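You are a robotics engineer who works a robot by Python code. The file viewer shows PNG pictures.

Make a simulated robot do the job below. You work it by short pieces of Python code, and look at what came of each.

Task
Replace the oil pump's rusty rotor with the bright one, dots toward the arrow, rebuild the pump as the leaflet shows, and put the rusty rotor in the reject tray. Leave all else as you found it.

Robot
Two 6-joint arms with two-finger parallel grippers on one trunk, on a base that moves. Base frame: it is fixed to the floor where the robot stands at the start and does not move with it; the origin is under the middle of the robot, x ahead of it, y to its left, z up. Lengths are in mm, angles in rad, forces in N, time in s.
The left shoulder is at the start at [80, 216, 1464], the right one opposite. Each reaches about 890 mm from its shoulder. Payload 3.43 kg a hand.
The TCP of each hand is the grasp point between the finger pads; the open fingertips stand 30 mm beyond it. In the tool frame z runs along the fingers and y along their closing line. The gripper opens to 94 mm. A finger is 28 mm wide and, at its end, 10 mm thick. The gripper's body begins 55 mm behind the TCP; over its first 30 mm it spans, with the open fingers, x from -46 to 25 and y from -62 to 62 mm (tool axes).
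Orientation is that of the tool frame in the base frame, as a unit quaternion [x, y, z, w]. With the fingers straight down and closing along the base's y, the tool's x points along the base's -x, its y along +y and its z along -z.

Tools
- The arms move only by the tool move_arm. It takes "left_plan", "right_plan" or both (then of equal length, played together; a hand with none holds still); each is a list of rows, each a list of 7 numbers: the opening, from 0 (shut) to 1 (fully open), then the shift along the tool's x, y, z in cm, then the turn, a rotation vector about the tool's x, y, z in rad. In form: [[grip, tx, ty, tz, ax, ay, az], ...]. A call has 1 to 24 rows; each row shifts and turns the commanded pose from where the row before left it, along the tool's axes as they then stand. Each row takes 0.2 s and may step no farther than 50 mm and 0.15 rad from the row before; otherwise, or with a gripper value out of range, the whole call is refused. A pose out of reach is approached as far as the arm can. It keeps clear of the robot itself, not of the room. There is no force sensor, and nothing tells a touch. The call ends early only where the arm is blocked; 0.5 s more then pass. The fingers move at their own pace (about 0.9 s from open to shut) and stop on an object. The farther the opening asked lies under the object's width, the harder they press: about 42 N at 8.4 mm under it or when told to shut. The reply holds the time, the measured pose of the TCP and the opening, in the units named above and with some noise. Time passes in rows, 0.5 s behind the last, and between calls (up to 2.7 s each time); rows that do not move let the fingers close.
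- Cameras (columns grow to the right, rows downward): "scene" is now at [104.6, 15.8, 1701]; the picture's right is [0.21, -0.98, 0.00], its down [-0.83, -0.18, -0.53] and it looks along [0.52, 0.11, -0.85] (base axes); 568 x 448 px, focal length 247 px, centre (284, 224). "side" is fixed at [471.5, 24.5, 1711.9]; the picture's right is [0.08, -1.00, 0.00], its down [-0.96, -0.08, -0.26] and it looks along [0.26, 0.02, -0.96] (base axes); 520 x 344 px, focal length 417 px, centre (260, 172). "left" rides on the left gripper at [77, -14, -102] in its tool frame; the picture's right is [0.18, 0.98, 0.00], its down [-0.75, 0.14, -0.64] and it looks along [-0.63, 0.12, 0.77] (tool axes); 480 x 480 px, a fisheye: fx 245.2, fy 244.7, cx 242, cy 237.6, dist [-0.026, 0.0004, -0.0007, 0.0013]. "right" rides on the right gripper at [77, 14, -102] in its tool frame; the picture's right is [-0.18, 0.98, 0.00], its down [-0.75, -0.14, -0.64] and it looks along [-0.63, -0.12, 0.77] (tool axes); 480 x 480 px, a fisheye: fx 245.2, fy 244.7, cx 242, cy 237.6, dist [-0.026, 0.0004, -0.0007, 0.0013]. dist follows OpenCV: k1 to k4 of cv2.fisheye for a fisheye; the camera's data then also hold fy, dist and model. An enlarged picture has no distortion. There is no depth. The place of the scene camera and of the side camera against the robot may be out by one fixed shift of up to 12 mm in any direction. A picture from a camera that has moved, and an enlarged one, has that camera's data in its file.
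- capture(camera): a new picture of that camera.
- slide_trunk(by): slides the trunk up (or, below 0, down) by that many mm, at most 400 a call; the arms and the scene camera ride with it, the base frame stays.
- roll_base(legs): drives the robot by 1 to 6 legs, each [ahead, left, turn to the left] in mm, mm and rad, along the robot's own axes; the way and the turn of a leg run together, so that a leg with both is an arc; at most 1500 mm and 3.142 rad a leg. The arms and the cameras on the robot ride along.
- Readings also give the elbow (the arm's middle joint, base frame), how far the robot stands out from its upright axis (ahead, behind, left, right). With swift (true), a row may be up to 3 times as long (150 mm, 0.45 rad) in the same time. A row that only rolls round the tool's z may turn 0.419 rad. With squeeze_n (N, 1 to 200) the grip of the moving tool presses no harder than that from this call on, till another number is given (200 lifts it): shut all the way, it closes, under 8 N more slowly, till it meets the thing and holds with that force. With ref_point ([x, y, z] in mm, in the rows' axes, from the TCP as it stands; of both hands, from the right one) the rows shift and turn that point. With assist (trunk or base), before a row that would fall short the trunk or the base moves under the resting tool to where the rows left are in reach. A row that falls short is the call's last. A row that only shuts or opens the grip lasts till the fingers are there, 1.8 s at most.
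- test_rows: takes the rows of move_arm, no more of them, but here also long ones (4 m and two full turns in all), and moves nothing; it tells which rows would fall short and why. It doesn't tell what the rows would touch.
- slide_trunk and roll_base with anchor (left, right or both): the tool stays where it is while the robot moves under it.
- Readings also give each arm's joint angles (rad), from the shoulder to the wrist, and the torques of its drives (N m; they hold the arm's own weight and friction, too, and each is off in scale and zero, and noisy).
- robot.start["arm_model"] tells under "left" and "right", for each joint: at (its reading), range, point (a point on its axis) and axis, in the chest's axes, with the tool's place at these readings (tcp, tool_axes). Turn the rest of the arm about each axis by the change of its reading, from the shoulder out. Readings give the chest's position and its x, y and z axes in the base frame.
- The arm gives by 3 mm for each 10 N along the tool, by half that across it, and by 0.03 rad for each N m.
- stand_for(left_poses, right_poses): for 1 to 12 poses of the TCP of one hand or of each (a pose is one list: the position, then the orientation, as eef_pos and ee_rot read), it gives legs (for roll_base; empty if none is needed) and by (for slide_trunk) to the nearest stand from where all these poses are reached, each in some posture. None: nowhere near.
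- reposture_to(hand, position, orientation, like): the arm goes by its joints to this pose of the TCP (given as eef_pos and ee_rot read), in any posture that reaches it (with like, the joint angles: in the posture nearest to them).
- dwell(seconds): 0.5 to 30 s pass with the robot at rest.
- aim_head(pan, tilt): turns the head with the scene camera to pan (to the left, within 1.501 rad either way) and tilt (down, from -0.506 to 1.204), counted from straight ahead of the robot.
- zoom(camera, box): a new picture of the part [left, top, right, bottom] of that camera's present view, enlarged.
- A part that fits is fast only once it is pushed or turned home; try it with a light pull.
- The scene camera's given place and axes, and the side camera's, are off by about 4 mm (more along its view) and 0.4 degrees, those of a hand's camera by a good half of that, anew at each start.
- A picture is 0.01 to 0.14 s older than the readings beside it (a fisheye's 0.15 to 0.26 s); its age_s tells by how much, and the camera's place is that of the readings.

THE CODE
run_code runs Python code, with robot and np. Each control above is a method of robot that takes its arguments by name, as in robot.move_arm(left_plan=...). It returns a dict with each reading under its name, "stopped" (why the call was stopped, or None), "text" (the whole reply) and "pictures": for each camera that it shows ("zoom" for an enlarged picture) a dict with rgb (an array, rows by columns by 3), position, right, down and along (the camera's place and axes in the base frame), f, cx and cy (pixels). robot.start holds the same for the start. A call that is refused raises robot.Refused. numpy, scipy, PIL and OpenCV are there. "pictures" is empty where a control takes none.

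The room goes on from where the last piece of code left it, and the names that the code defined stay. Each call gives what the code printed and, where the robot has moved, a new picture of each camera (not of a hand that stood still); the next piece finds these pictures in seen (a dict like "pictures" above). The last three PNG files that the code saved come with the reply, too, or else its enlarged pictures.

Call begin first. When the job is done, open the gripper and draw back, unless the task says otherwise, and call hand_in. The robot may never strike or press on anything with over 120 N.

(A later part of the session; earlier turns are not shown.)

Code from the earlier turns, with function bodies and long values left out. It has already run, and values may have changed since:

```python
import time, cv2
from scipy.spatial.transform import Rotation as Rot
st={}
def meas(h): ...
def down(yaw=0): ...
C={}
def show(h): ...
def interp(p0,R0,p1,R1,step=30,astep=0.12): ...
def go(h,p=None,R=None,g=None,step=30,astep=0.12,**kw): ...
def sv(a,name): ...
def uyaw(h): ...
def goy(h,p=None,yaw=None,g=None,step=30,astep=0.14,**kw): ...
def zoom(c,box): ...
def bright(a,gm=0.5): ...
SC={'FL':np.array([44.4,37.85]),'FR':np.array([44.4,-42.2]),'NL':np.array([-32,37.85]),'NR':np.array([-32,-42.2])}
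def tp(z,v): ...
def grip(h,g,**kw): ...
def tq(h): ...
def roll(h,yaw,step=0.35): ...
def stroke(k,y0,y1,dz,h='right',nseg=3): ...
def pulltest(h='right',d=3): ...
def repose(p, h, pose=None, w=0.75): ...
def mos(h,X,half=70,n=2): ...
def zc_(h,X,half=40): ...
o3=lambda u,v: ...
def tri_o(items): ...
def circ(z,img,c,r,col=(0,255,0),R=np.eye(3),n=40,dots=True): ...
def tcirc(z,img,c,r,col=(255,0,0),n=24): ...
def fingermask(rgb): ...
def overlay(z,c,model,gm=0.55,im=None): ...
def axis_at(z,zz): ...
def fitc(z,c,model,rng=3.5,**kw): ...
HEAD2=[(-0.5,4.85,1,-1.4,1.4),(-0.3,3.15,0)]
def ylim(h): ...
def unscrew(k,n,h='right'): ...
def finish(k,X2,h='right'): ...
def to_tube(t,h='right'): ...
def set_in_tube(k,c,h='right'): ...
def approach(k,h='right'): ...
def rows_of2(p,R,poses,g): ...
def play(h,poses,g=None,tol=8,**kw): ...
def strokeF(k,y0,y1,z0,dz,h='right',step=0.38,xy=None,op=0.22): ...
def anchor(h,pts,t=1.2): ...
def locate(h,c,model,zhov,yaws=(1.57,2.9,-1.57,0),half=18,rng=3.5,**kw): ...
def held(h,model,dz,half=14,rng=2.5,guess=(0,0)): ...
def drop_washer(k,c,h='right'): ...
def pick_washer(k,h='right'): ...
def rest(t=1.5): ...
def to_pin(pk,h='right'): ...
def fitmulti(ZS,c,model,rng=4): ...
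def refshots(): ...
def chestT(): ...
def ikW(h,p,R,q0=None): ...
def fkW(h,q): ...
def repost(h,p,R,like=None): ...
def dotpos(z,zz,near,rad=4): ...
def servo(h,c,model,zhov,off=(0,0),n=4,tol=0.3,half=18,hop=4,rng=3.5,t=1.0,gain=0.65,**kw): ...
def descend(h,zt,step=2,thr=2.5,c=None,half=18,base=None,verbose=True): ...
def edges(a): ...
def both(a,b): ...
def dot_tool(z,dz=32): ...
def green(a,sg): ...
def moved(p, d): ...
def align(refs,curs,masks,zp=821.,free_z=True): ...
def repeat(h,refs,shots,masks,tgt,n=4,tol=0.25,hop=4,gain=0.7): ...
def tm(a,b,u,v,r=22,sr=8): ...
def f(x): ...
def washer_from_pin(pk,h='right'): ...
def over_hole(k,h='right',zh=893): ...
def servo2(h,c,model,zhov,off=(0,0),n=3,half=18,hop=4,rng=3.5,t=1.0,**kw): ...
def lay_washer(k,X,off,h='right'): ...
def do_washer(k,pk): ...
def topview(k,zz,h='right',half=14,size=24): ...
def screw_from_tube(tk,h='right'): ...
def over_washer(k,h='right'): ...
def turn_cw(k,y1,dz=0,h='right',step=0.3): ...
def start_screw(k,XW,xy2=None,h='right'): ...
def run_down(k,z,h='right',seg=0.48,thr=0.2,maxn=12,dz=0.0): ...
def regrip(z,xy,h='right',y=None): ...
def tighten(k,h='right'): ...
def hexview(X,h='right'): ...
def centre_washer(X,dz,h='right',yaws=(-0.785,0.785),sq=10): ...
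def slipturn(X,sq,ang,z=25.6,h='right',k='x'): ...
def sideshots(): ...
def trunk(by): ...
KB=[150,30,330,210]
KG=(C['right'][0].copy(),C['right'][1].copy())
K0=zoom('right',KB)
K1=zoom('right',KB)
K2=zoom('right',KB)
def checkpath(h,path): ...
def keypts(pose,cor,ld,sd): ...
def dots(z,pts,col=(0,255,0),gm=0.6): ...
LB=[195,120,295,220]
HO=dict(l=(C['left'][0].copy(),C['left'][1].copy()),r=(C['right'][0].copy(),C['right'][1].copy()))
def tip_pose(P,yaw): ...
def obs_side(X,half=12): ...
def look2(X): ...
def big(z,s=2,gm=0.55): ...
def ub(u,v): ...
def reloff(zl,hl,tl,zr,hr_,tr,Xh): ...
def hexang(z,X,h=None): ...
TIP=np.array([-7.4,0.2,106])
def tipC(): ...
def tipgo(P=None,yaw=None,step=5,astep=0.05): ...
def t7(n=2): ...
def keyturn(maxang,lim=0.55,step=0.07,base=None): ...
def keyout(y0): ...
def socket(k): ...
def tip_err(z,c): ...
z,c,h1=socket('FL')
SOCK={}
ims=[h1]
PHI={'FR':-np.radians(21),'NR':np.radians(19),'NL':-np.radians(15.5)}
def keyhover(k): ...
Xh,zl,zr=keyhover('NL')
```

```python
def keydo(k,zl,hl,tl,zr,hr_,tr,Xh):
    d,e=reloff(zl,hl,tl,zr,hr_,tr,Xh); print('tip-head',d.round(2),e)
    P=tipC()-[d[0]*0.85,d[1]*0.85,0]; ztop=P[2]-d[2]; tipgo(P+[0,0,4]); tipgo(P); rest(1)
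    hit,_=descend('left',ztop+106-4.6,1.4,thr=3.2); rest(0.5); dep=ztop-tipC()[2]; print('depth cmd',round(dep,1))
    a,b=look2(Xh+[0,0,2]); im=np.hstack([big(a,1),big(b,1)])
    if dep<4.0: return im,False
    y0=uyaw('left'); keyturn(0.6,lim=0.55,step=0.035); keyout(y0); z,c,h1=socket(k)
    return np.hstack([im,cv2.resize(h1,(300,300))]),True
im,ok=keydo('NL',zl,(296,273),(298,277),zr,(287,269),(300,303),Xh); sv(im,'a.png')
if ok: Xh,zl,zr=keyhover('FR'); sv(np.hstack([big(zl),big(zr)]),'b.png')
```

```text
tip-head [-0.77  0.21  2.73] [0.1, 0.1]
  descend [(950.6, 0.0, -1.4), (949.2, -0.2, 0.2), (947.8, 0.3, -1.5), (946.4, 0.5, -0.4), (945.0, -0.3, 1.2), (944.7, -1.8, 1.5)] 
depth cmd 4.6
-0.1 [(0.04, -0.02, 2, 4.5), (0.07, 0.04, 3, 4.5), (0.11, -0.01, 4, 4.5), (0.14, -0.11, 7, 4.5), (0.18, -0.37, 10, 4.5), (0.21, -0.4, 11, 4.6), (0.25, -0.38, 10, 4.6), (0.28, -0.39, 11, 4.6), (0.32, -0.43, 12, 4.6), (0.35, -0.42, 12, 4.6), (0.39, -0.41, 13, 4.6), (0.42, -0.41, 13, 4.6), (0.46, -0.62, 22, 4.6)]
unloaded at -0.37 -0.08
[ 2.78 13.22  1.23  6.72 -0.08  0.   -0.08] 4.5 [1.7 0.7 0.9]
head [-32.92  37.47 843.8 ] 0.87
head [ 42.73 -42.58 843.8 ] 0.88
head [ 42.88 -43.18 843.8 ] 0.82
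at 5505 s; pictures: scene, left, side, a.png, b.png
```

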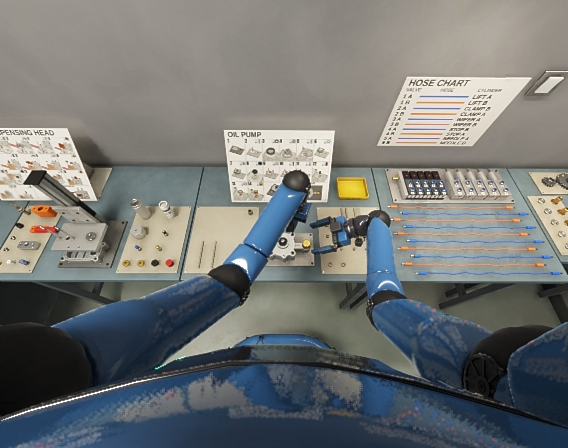

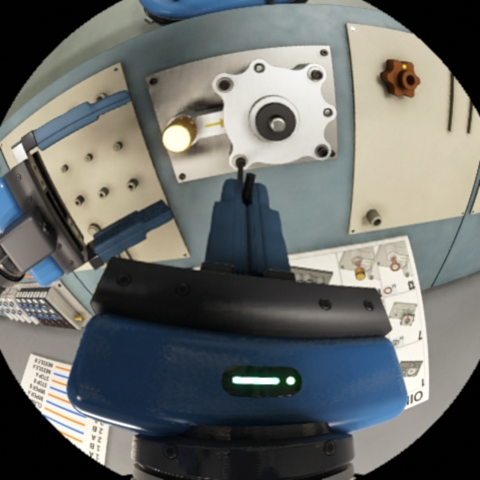

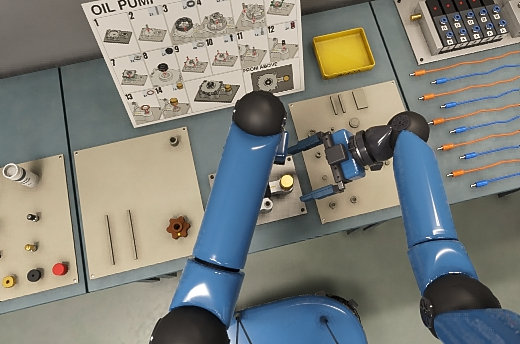

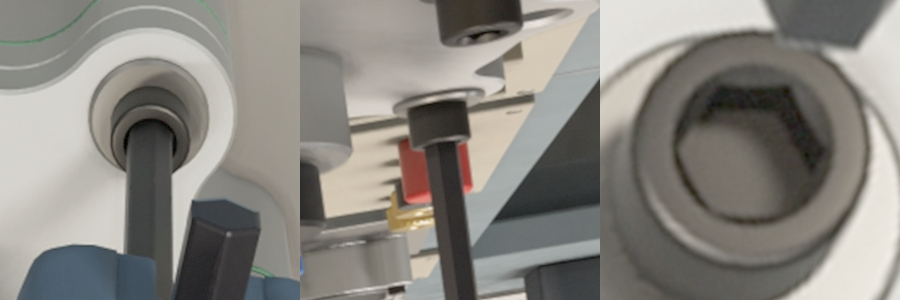

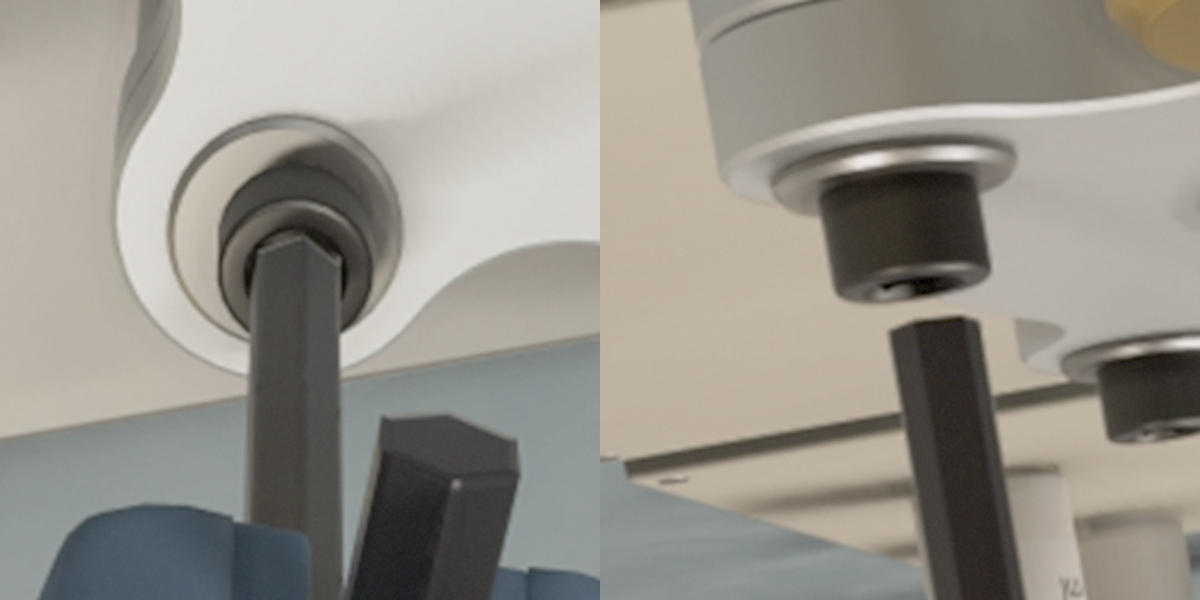

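```python
def keydo(k,zl,hl,tl,zr,hr_,tr,Xh):
    d,e=reloff(zl,hl,tl,zr,hr_,tr,Xh); print('tip-head',d.round(2),e)
    P=tipC()-[d[0]*0.85,d[1]*0.85,0]; ztop=P[2]-d[2]; tipgo(P+[0,0,4]); tipgo(P); rest(1)
    hit,_=descend('left',ztop+106-4.6,1.4,thr=3.2); rest(0.5); dep=ztop-tipC()[2]; print('depth cmd',round(dep,1))
    a,b=look2(Xh+[0,0,2]); im=np.hstack([big(a,1),big(b,1)])
    if dep<4.0: return im,False
    y0=uyaw('left'); keyturn(1.2,lim=0.62,step=0.035); keyout(y0); z,c,h1=socket(k)
    return np.hstack([im,cv2.resize(h1,(300,300))]),True
im,ok=keydo('FR',zl,(296,274),(297,272),zr,(314,282),(335,326),Xh); sv(im,'a.png')
if ok: Xh,zl,zr=keyhover('NR'); sv(np.hstack([big(zl),big(zr)]),'b.png')
```

```text
tip-head [-0.97  0.25  2.64] [0.21, 0.21]
  descend [(950.6, 0.0, 0.0), (949.2, 0.1, -0.1), (947.8, 0.1, 0.1), (946.4, 0.1, 0.0), (945.0, -2.1, 1.4), (944.8, -1.7, 1.6)] 
depth cmd 4.6
-0.1 [(0.04, -0.05, 0, 4.5), (0.07, -0.02, 1, 4.5), (0.11, -0.09, 0, 4.5), (0.14, -0.23, 9, 4.5), (0.18, -0.6, 20, 4.6), (0.21, -0.96, 29, 4.8)]
unloaded at -0.08 -0.03
[ 2.9  17.69  1.28  6.75 -0.06 -0.09 -0.1 ] 4.2 [ 1.   0.9 -0.6]
head [ 43.21 -42.55 843.8 ] 0.82
head [-33.52 -42.67 843.8 ] 0.84
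head [-33.22 -42.16 843.8 ] 0.78
at 5537 s; pictures: scene, left, side, a.png, b.png
```

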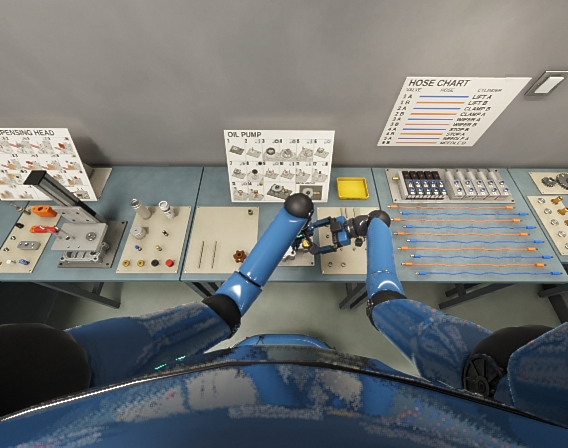

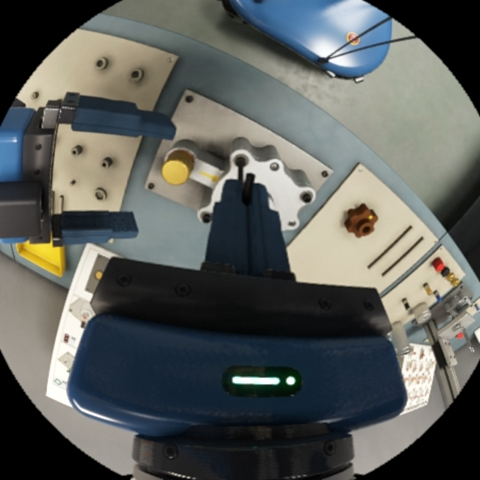

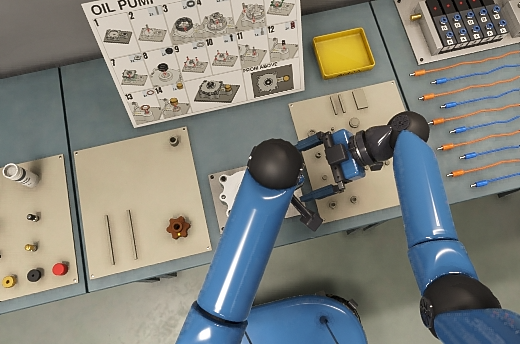

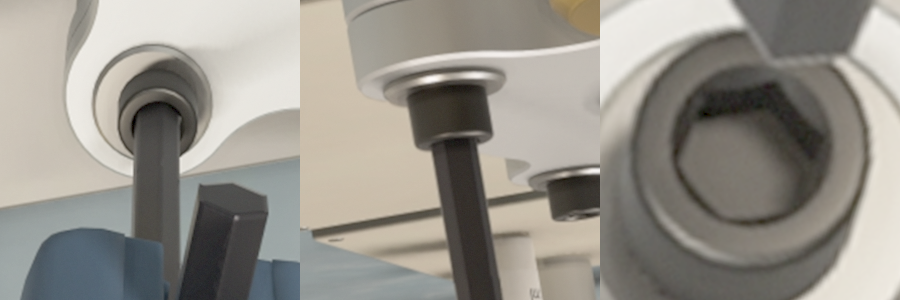

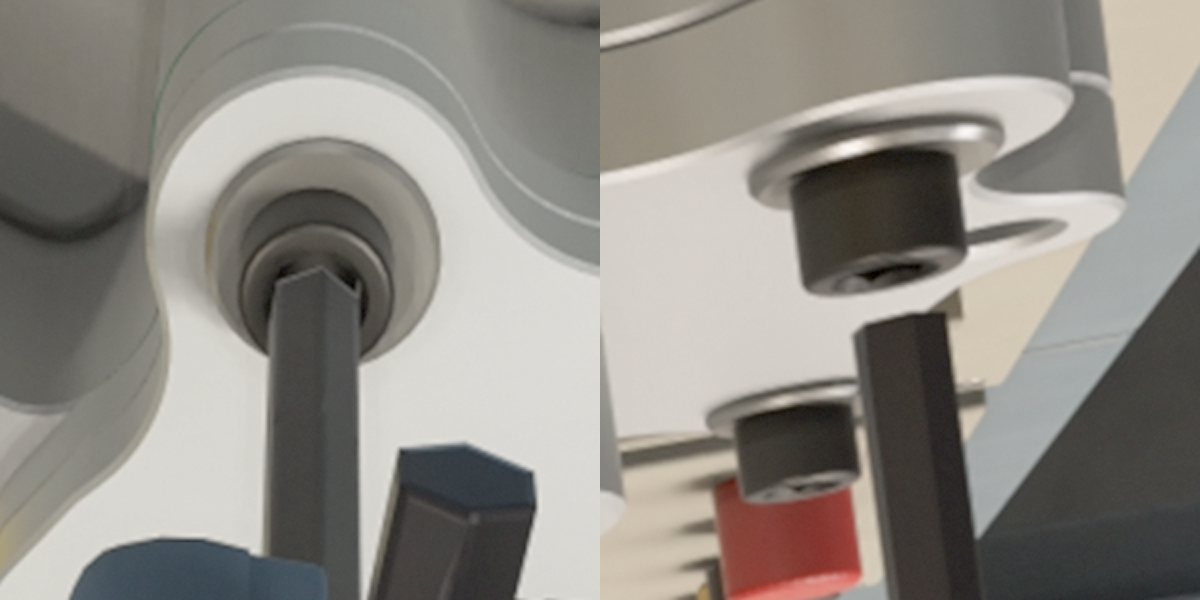

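```python
im,ok=keydo('NR',zl,(318,297),(313,308),zr,(286,270),(300,325),Xh); sv(im,'a.png'); print(ok)
```

```text
tip-head [-0.38 -0.59  3.28] [0.05, 0.05]
  descend [(950.6, 0.0, -0.2), (949.2, 0.5, -0.0), (947.8, -0.1, 1.1), (946.4, -0.7, 0.3), (945.0, -3.8, 1.8)] HIT
depth cmd 3.7
False
at 5543 s; pictures: scene, left, side, a.png
```

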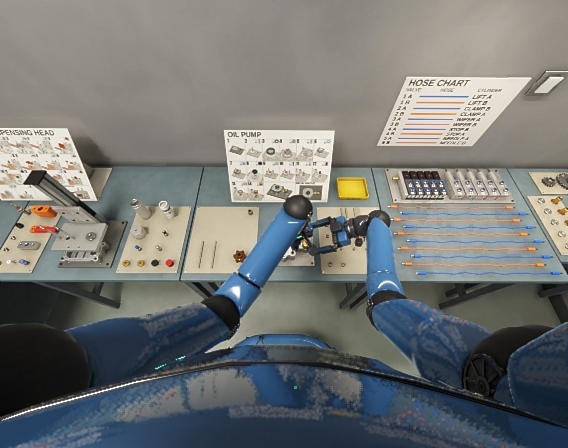

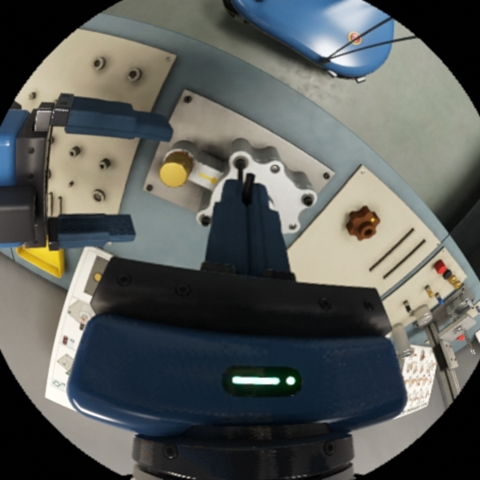

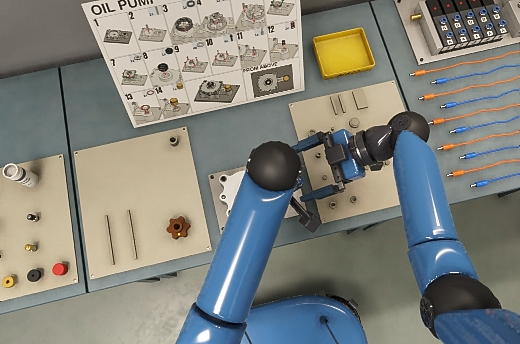

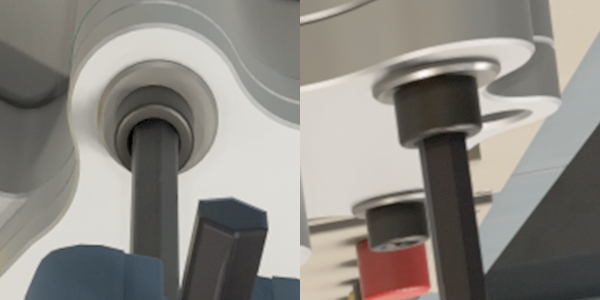

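```python
y0=uyaw('left'); keyturn(1.2,lim=0.58,step=0.035); keyout(y0); z,c,h1=socket('NR'); sv(h1,'a.png')
```

```text
-0.08 [(0.04, -0.07, -2, 4.2), (0.07, -0.05, -1, 4.2), (0.11, -0.08, 1, 4.2), (0.14, -0.23, 5, 4.2), (0.18, -0.23, 7, 4.2), (0.21, -0.27, 5, 4.2), (0.25, -0.27, 5, 4.2), (0.28, -0.27, 3, 4.2), (0.32, -0.28, 6, 4.2), (0.35, -0.28, 4, 4.2), (0.39, -0.28, 5, 4.2), (0.42, -0.3, 8, 4.2), (0.46, -0.31, 5, 4.2), (0.49, -0.28, 3, 4.2), (0.53, -0.31, 10, 4.2), (0.56, -0.33, 5, 4.2), (0.6, -0.3, 2, 4.3), (0.63, -0.27, 5, 4.2), (0.67, -0.29, 6, 4.2), (0.7, -0.31, 5, 4.2), (0.74, -0.33, 4, 4.3), (0.77, -0.38, 5, 4.3), (0.81, -0.38, 6, 4.3), (0.84, -0.36, 7, 4.3), (0.88, -0.35, 6, 4.3), (0.91, -0.39, 2, 4.3), (0.95, -0.4, 7, 4.3), (0.98, -0.36, 8, 4.3), (1.02, -0.41, 8, 4.3), (1.05, -0.37, 7, 4.3), (1.09, -0.41, 11, 4.3), (1.12, -0.4, 7, 4.3), (1.16, -0.4, 9, 4.3), (1.19, -0.39, 9, 4.3)]
unloaded at -1.11 0.0
[ 2.69 15.    1.14  6.95 -0.07 -0.09 -0.06] 4.2 [ 0.7 -0.6  1.1]
head [-33.19 -42.61 843.8 ] 0.86
at 5584 s; pictures: scene, left, side, a.png
```

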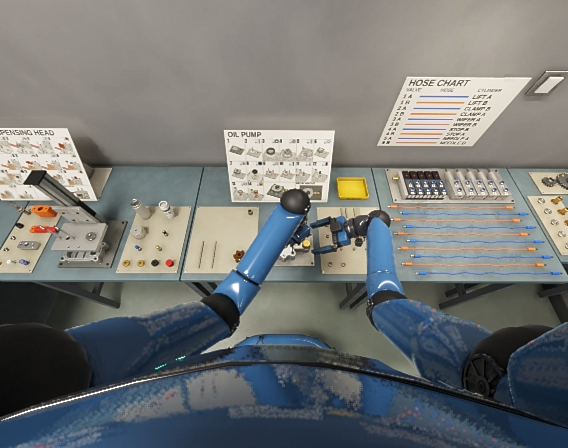

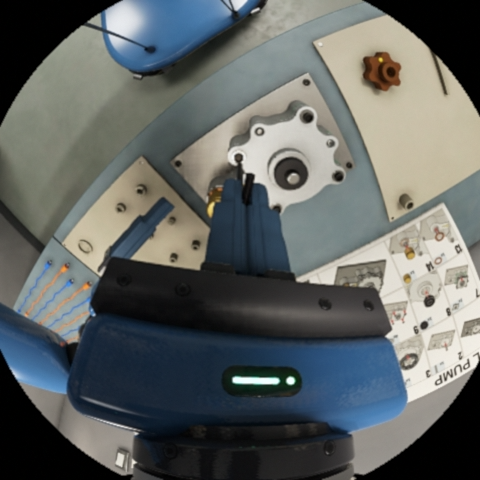

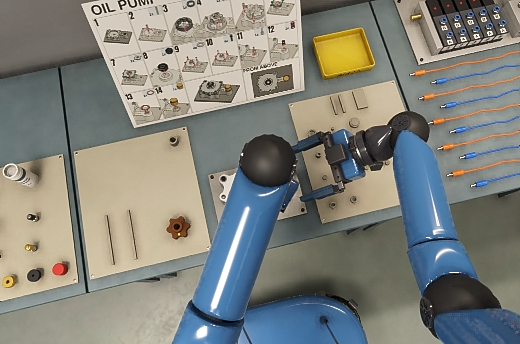

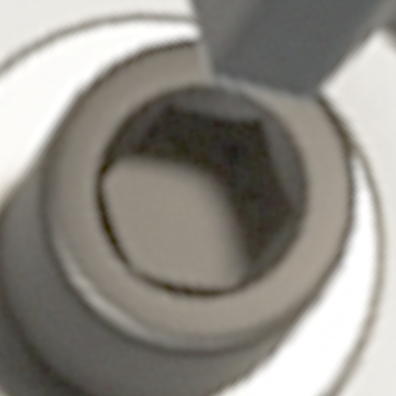

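```python
Xh,zl,zr=keyhover('NR'); sv(np.hstack([big(zl),big(zr)]),'a.png')
print(Xh)
```

```text
head [-32.71 -42.22 843.8 ] 0.81
head [-33.13 -42.49 843.8 ] 0.89
[-32.  -42.2 843.8]
at 5594 s; pictures: scene, left, side, a.png
```

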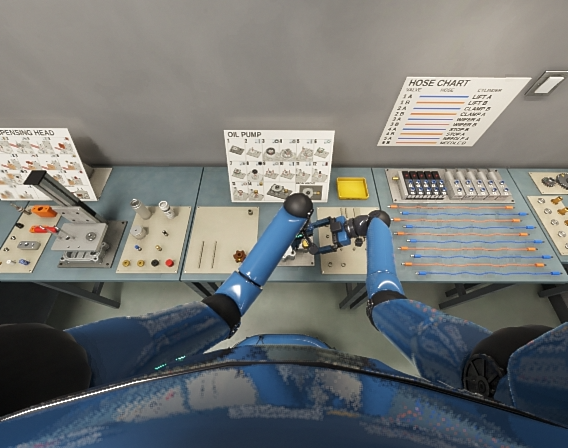

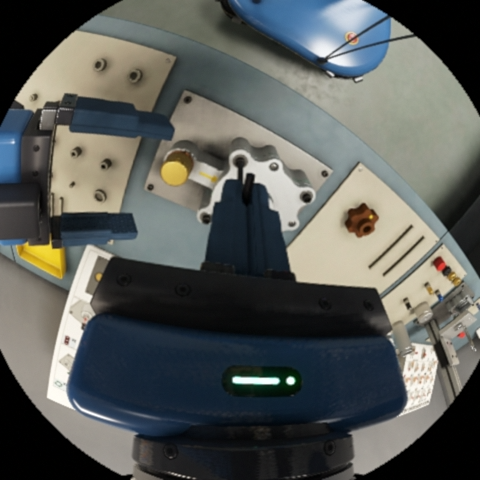

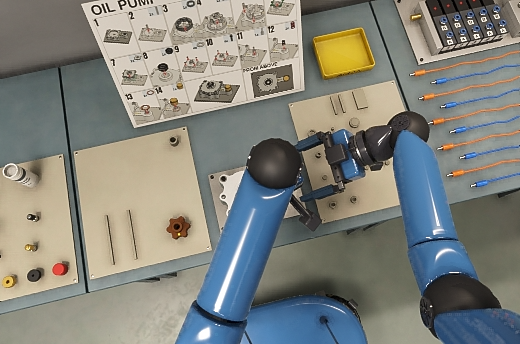

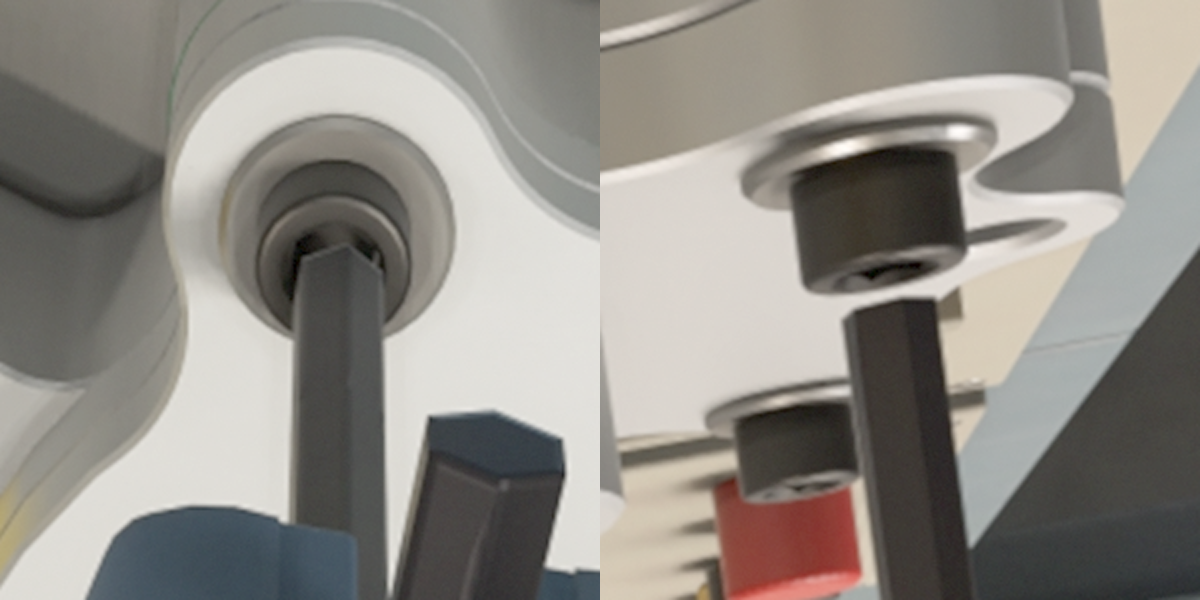

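```python
print(uyaw('left'))
r=keydo('NR',zl,(335,266),(334,292),zr,(285,270),(291,311),Xh)
print(r); show('left') if 'show' in globals() else None
```

```text
0.331716640666239
tip-head [0.24 0.18 2.43] [0.32, 0.32]
  descend [(950.6, 0.0, -0.5), (949.2, -0.9, 0.3), (947.8, 0.1, 0.1), (946.4, -1.9, -0.1), (945.0, -2.6, 1.2)] 
depth cmd 4.6
-0.1 [(0.04, -0.02, -2, 4.2), (0.07, -0.03, -5, 4.2), (0.11, -0.12, -3, 4.2), (0.14, -0.32, 3, 4.2), (0.18, -0.38, 7, 4.3), (0.21, -0.41, 5, 4.3), (0.25, -0.42, 7, 4.3), (0.28, -0.44, 5, 4.3), (0.32, -0.44, 8, 4.3), (0.35, -0.46, 9, 4.3), (0.39, -0.78, 19, 4.1)]
unloaded at -0.26 -0.01
[ 2.51 14.54  1.03  7.35 -0.1  -0.08 -0.03] 4.4 [ 0.3 -0.4 -0.6]
head [-33.19 -41.77 843.8 ] 0.85
(array([[[126, 122, 115],
        [125, 121, 114],
        [125, 120, 112],
        ...,
        [228, 226, 221],
        [228, 226, 221],
        [228, 226, 221]],

       [[124, 120, 112],
        [124, 120, 112],
        [124, 120, 112],
        ...,
        [227, 226, 221],
        [227, 226, 221],
        [227, 226, 220]],

       [[123, 120, 111],
        [123, 120, 112],
        [123, 120, 112],
        ...,
        [227, 225, 221],
        [227, 225, 220],
        [227, 226, 220]],

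       ...,

       [[214, 212, 206],
        [214, 211, 206],
        [214, 212, 206],
        ...,
        [141, 140, 133],
        [141, 139, 132],
        [140, 138, 131]],

       [[215, 213, 206],
        [214, 212, 206],
        [214, 212, 206],
        ...,
        [142, 140, 133],
        [141, 139, 132],
        [140, 138, 130]],

       [[214, 213, 206],
        [213, 211, 206],
        [214, 211, 206],
        ...,
        [141, 139, 132],
        [139, 137, 131],
        [138, 135, 129]]], shape=(300, 900, 3), dtype=uint8), True)
left pos [-40.09 -44.31 965.5 ] yaw 0.071 z [-0.002  0.004 -1.   ] err [-0.03 -1.36 -0.54] [ 0.004  0.002 -0.005] w 4.4 q [-0.599, 0.293, 0.0, 1.56, -0.002, -1.855, 0.67] stop None
at 5618 s; pictures: scene, left, side, 12500_zoom.png, 12502_zoom.png, 12539_zoom.png
```

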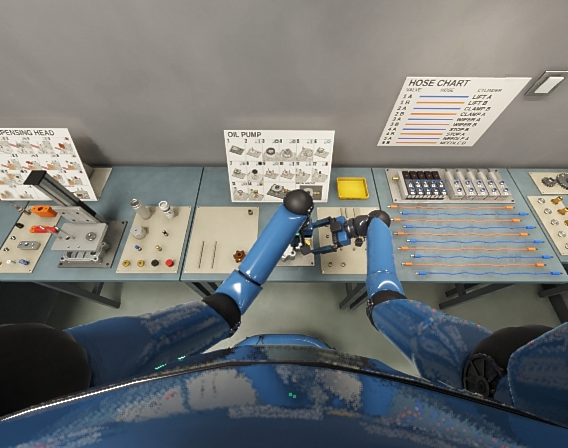

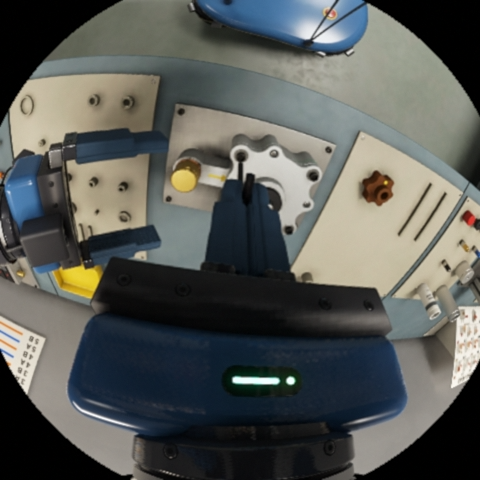

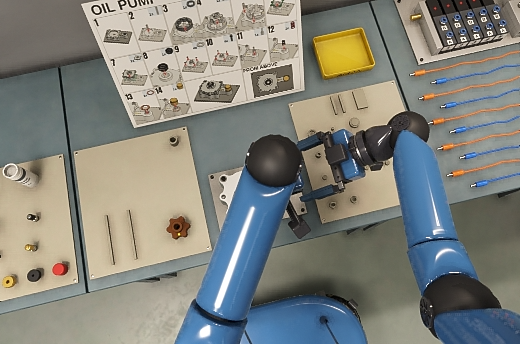

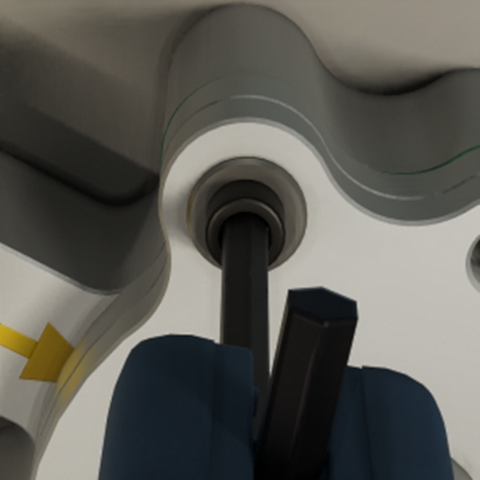

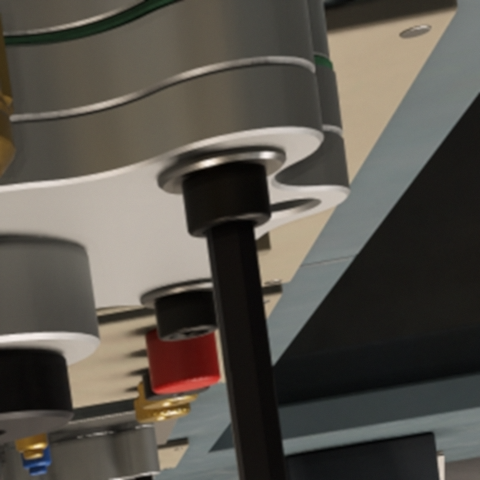

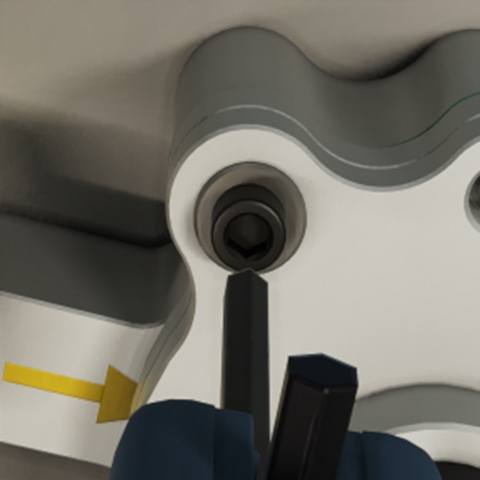

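```python
from PIL import Image
a=robot.zoom(camera='side',box=[85,0,205,130])['pictures']['zoom']['rgb']
b=robot.zoom(camera='side',box=[190,0,310,130])['pictures']['zoom']['rgb']
c=robot.zoom(camera='scene',box=[220,126,340,206])['pictures']['zoom']['rgb']
print(a.shape,b.shape,c.shape)
Image.fromarray(a).resize((a.shape[1]*2,a.shape[0]*2),Image.LANCZOS).save('a.png')
Image.fromarray(b).resize((b.shape[1]*2,b.shape[0]*2),Image.LANCZOS).save('b.png')
Image.fromarray(c).resize((c.shape[1]*2,c.shape[0]*2),Image.LANCZOS).save('c.png')
```

```text
(344, 520, 3) (344, 520, 3) (448, 568, 3)
at 5618 s; pictures: a.png, b.png, c.png
```

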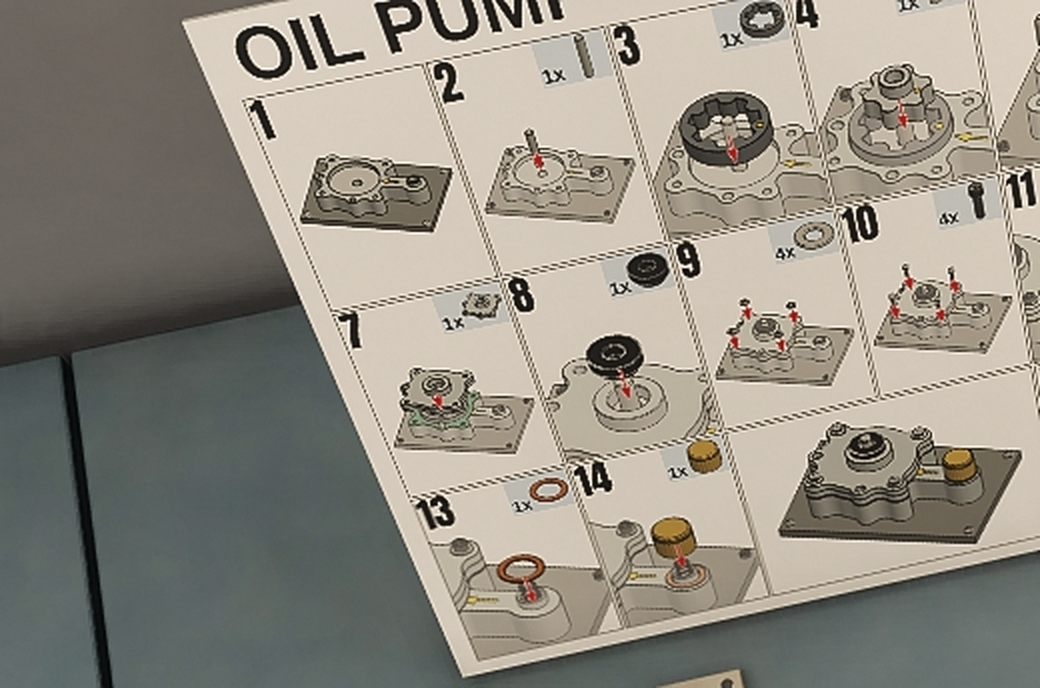

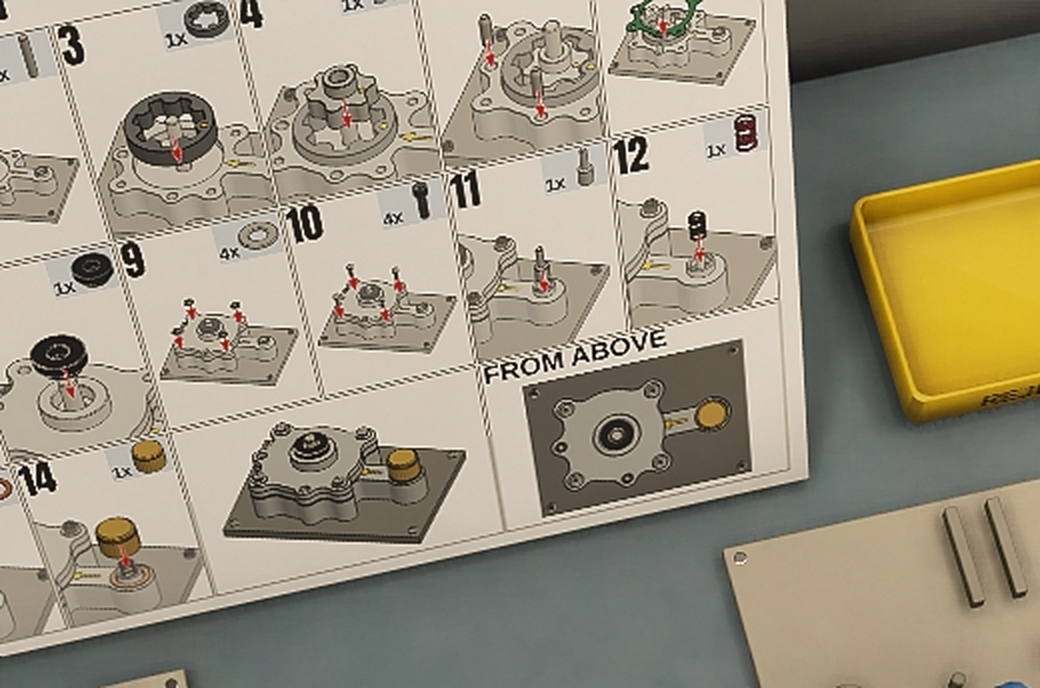

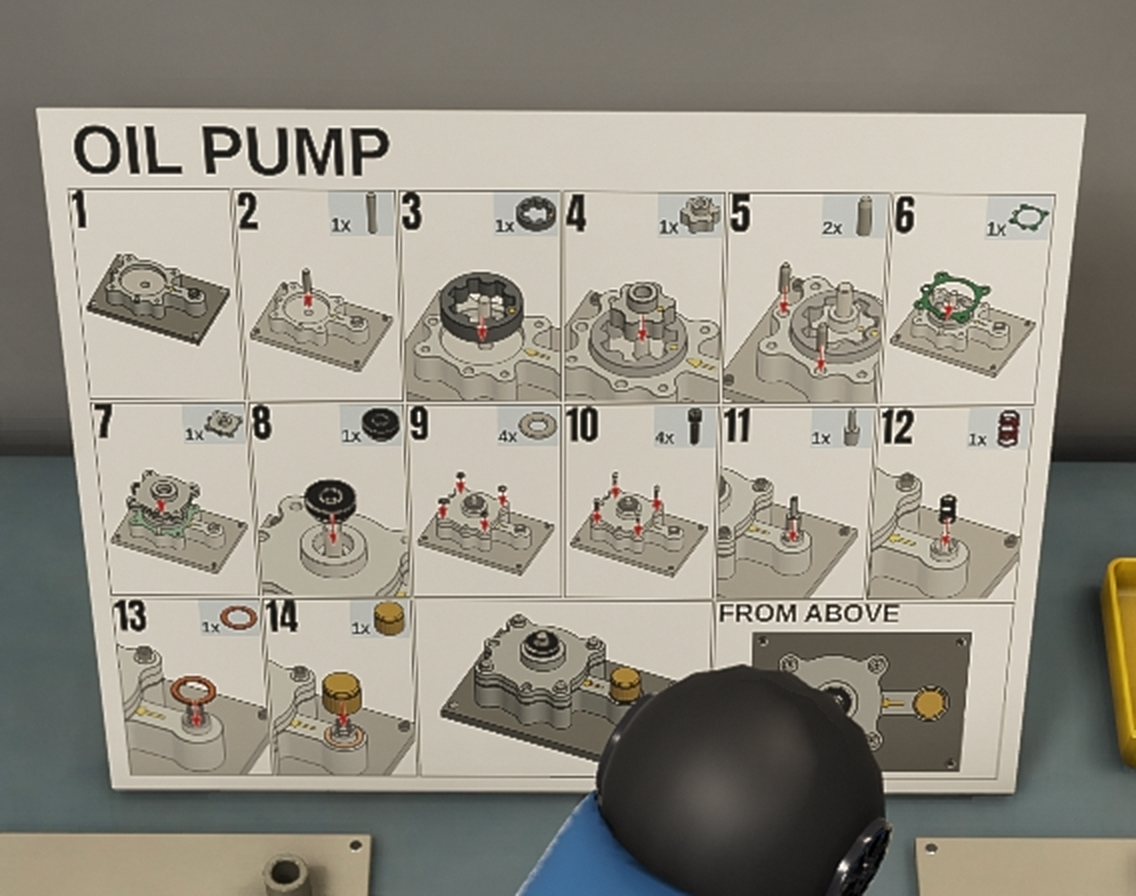

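```python
print(HO.keys())
np.set_printoptions(suppress=True,precision=3)
print(HO['l'],HO['r'])
print(C['left'],C['right'])
print(KG, KB, LB)
for k in ['zl','zr','zr2','zr3']:
    v=HO[k]; print(k,type(v), list(v.keys()) if isinstance(v,dict) else getattr(v,'shape',None))
for v in [K0,K1,K2]: print(type(v), list(v.keys()) if isinstance(v,dict) else getattr(v,'shape',None))
import dis
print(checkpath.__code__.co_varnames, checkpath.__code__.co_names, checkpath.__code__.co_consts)
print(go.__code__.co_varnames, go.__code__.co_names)
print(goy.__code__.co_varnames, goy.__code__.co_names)
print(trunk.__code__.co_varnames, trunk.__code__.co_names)
def im(v): return v['rgb'] if isinstance(v,dict) else v
sv(np.hstack([im(HO[k]) for k in ['zl','zr','zr2','zr3']]),'a.png')
sv(np.hstack([im(v) for v in [K0,K1,K2]]),'b.png')
```

```text
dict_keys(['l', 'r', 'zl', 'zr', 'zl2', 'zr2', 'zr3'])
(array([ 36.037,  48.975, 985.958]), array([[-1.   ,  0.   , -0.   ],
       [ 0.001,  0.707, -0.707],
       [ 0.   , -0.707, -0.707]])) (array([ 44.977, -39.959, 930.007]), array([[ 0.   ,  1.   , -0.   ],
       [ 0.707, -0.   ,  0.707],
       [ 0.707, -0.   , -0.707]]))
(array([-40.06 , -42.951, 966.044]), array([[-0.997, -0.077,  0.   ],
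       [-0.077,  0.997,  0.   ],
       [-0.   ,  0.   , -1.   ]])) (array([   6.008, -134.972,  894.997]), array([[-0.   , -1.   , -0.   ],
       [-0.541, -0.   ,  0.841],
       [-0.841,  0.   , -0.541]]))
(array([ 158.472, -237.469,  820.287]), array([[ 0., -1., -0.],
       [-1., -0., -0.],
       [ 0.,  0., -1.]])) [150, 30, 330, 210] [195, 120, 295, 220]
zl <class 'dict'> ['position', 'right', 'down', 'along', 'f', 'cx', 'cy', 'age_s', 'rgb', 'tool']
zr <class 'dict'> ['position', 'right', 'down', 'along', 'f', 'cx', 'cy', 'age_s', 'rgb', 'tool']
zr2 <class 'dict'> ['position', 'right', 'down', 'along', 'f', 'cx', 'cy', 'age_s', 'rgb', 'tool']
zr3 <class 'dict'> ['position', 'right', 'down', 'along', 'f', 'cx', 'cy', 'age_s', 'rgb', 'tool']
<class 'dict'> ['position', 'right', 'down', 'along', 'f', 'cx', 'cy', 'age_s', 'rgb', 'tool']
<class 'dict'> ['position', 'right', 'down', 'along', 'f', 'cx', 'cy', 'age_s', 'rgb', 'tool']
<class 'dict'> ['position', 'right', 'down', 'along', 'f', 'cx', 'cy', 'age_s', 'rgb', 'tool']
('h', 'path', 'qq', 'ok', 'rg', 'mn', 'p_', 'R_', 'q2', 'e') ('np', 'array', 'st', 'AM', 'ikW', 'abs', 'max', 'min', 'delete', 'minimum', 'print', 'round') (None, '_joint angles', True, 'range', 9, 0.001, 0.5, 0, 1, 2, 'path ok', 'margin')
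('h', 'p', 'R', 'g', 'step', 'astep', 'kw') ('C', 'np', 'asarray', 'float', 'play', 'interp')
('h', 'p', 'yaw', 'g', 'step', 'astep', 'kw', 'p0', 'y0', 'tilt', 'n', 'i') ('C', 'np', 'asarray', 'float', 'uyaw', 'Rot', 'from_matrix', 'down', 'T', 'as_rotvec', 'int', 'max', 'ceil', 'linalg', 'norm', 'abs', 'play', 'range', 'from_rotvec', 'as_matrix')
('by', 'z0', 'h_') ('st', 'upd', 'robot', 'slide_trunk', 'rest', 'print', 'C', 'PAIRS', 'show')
at 5618 s; pictures: a.png, b.png
```

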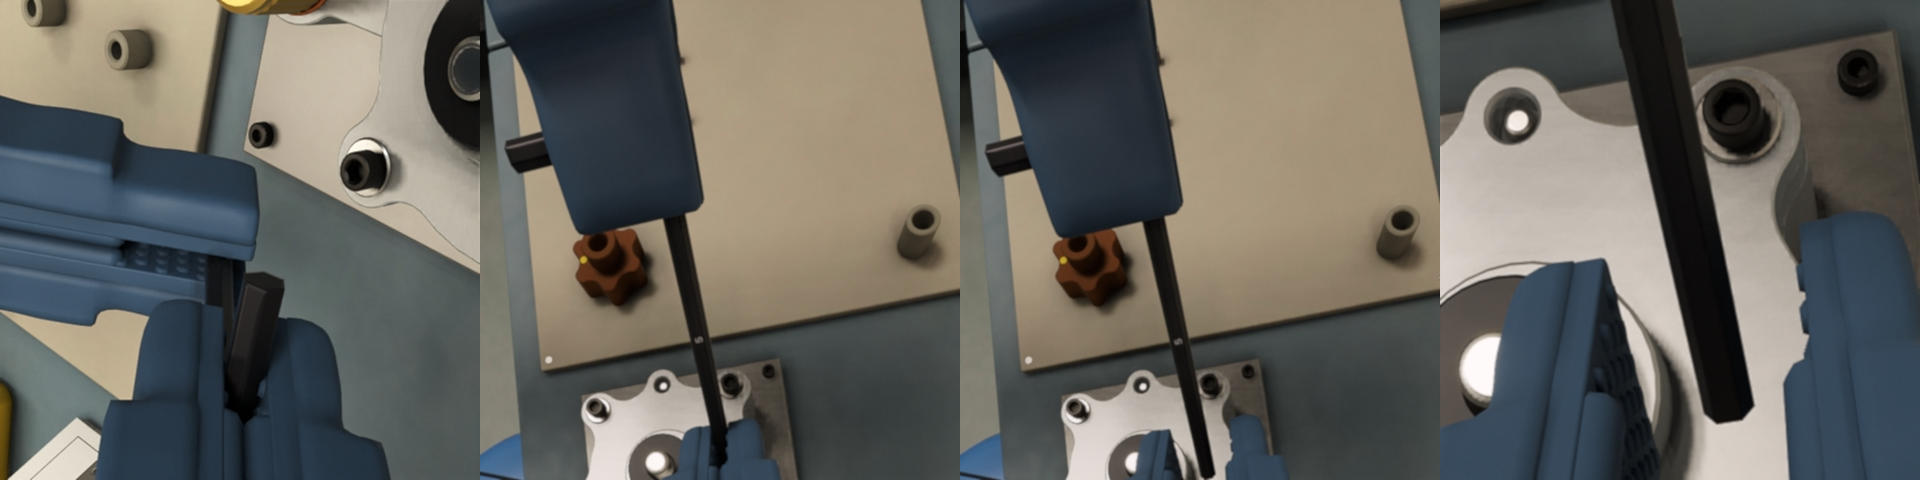

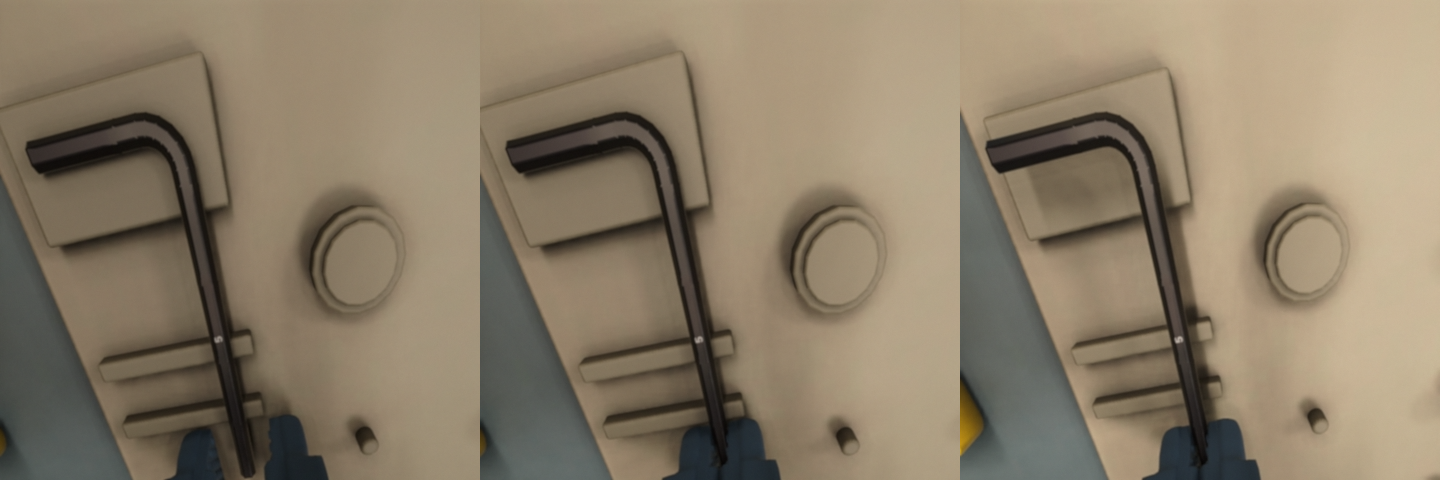

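```python
PL,RL=HO['l']; PR,RR=HO['r']
go('right',(6,-165,920),None,1.0,step=15)
go('right',(10,-210,945),down(np.pi/2),1.0,step=15,astep=0.1)
show('right')
go('left',(-40,-43,995),None,None,step=15)
show('left')
goy('right',(30,-230,960),-np.pi/2,0.3)
show('right')
```

```text
right pos [   8.9  -211.52  945.4 ] yaw 1.577 z [ 0.     0.003 -1.   ] err [-1.14 -1.49  0.37] [ 0.003 -0.001  0.006] w 93.7 q [-0.016, 0.201, 0.0, 1.623, 0.002, -1.822, -1.562] stop None
left pos [-40.49 -42.6  995.  ] yaw 0.071 z [-0.002  0.004 -1.   ] err [-0.52  0.44 -0.04] [ 0.004  0.002 -0.005] w 4.4 q [-0.599, 0.309, 0.0, 1.63, -0.002, -1.941, 0.67] stop None
right pos [  28.26 -229.98  960.6 ] yaw -1.573 z [ 0.004 -0.002 -1.   ] err [-1.69  0.01  0.57] [-0.002 -0.004 -0.002] w 28.6 q [0.026, 0.26, 0.0, 1.59, -0.002, -1.847, 1.543] stop None
at 5627 s; pictures: scene, right, left, side
```

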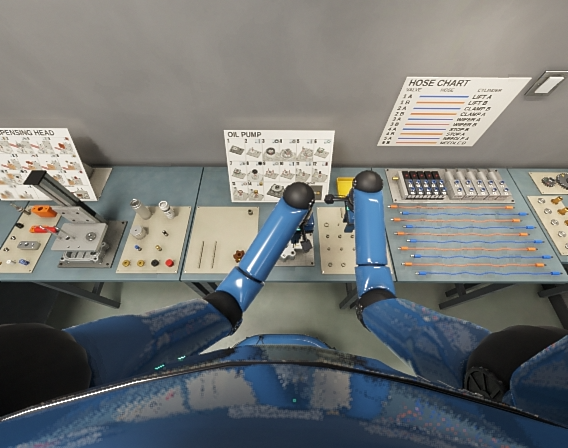

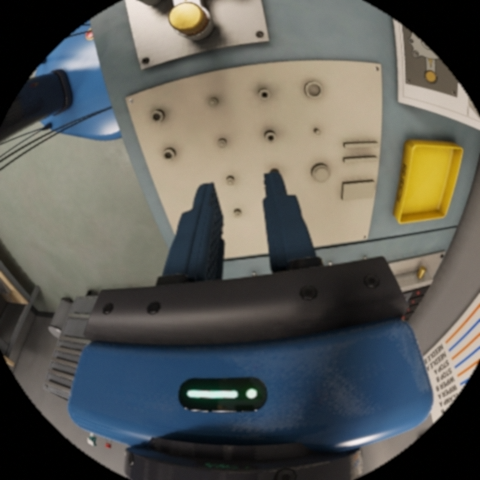

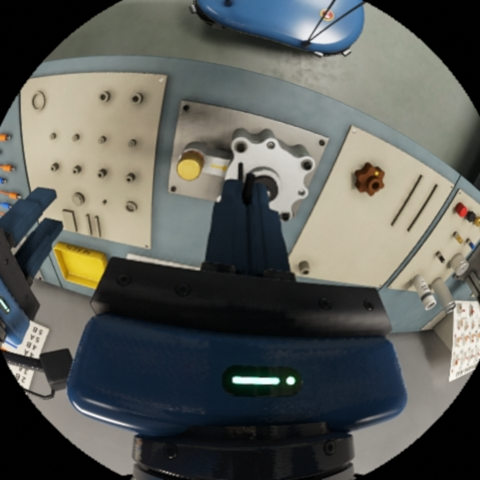

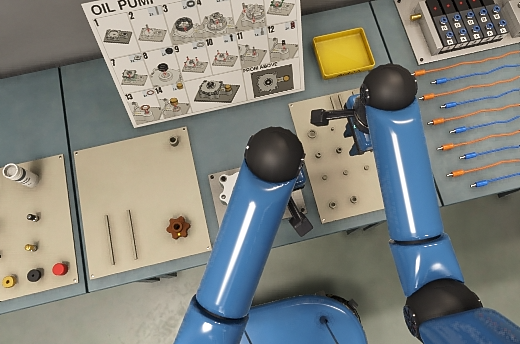

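```python
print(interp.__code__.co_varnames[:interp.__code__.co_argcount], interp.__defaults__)
from scipy.spatial.transform import Rotation as Rot, Slerp
def lin(p0,R0,p1,R1,n=20):
    s=Slerp([0,1],Rot.from_matrix([R0,R1]))
    return [(np.array(p0,float)+(np.array(p1,float)-np.array(p0,float))*t, s(t).as_matrix()) for t in np.linspace(0,1,n+1)[1:]]
pl=lin(C['left'][0],C['left'][1],(36,30,1000),down(0))+lin((36,30,1000),down(0),PL,RL)
checkpath('left',pl)
PRb=PR-35*RR[:,0]
pr=lin(C['right'][0],C['right'][1],(45,-140,930),RR)+lin((45,-140,930),RR,PRb,RR)+lin(PRb,RR,PR,RR)
checkpath('right',pr)
```

```text
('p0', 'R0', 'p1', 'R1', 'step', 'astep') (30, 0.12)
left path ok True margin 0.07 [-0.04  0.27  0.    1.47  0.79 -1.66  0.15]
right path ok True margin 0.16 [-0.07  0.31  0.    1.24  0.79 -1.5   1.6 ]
at 5627 s; pictures: none, as the robot has not moved
```

```python
go('left',(36,30,1000),down(0),None,step=15,astep=0.08)
go('left',PL,RL,None,step=10,astep=0.08)
show('left')
go('right',(45,-140,930),RR,0.2,step=15,astep=0.08)
go('right',PR-35*RR[:,0]+np.array([0,-25,0]),RR,0.2,step=12)
go('right',PR-35*RR[:,0],RR,0.2,step=8)
rest(1.0)
show('right'); show('left')
z1=zoom('right',KB); z2=zoom('left',LB)
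sv(np.hstack([im(z1),im(z2),im(HO['zr2']),im(HO['zl'])]),'a.png')
```

```text
left pos [ 37.23  49.12 985.5 ] yaw -0.009 z [-0.003 -0.709 -0.706] err [ 1.15  0.1  -0.47] [-0.003 -0.004 -0.008] w 4.4 q [-0.04, 0.272, 0.0, 1.463, 0.789, -1.658, 0.14] stop None
right pos [ 44.05 -64.6  904.5 ] yaw -1.565 z [-0.002  0.704 -0.71 ] err [-0.91  0.07 -0.73] [-0.004 -0.002  0.004] w 18.2 q [-0.019, 0.318, 0.0, 1.147, 0.784, -1.484, 1.503] stop None
left pos [ 37.27  48.9  985.7 ] yaw -0.008 z [-0.001 -0.708 -0.707] err [ 1.18 -0.12 -0.27] [-0.001 -0.007 -0.007] w 4.4 q [-0.042, 0.274, 0.0, 1.463, 0.787, -1.658, 0.14] stop None
at 5638 s; pictures: scene, right, left, side, a.png
```

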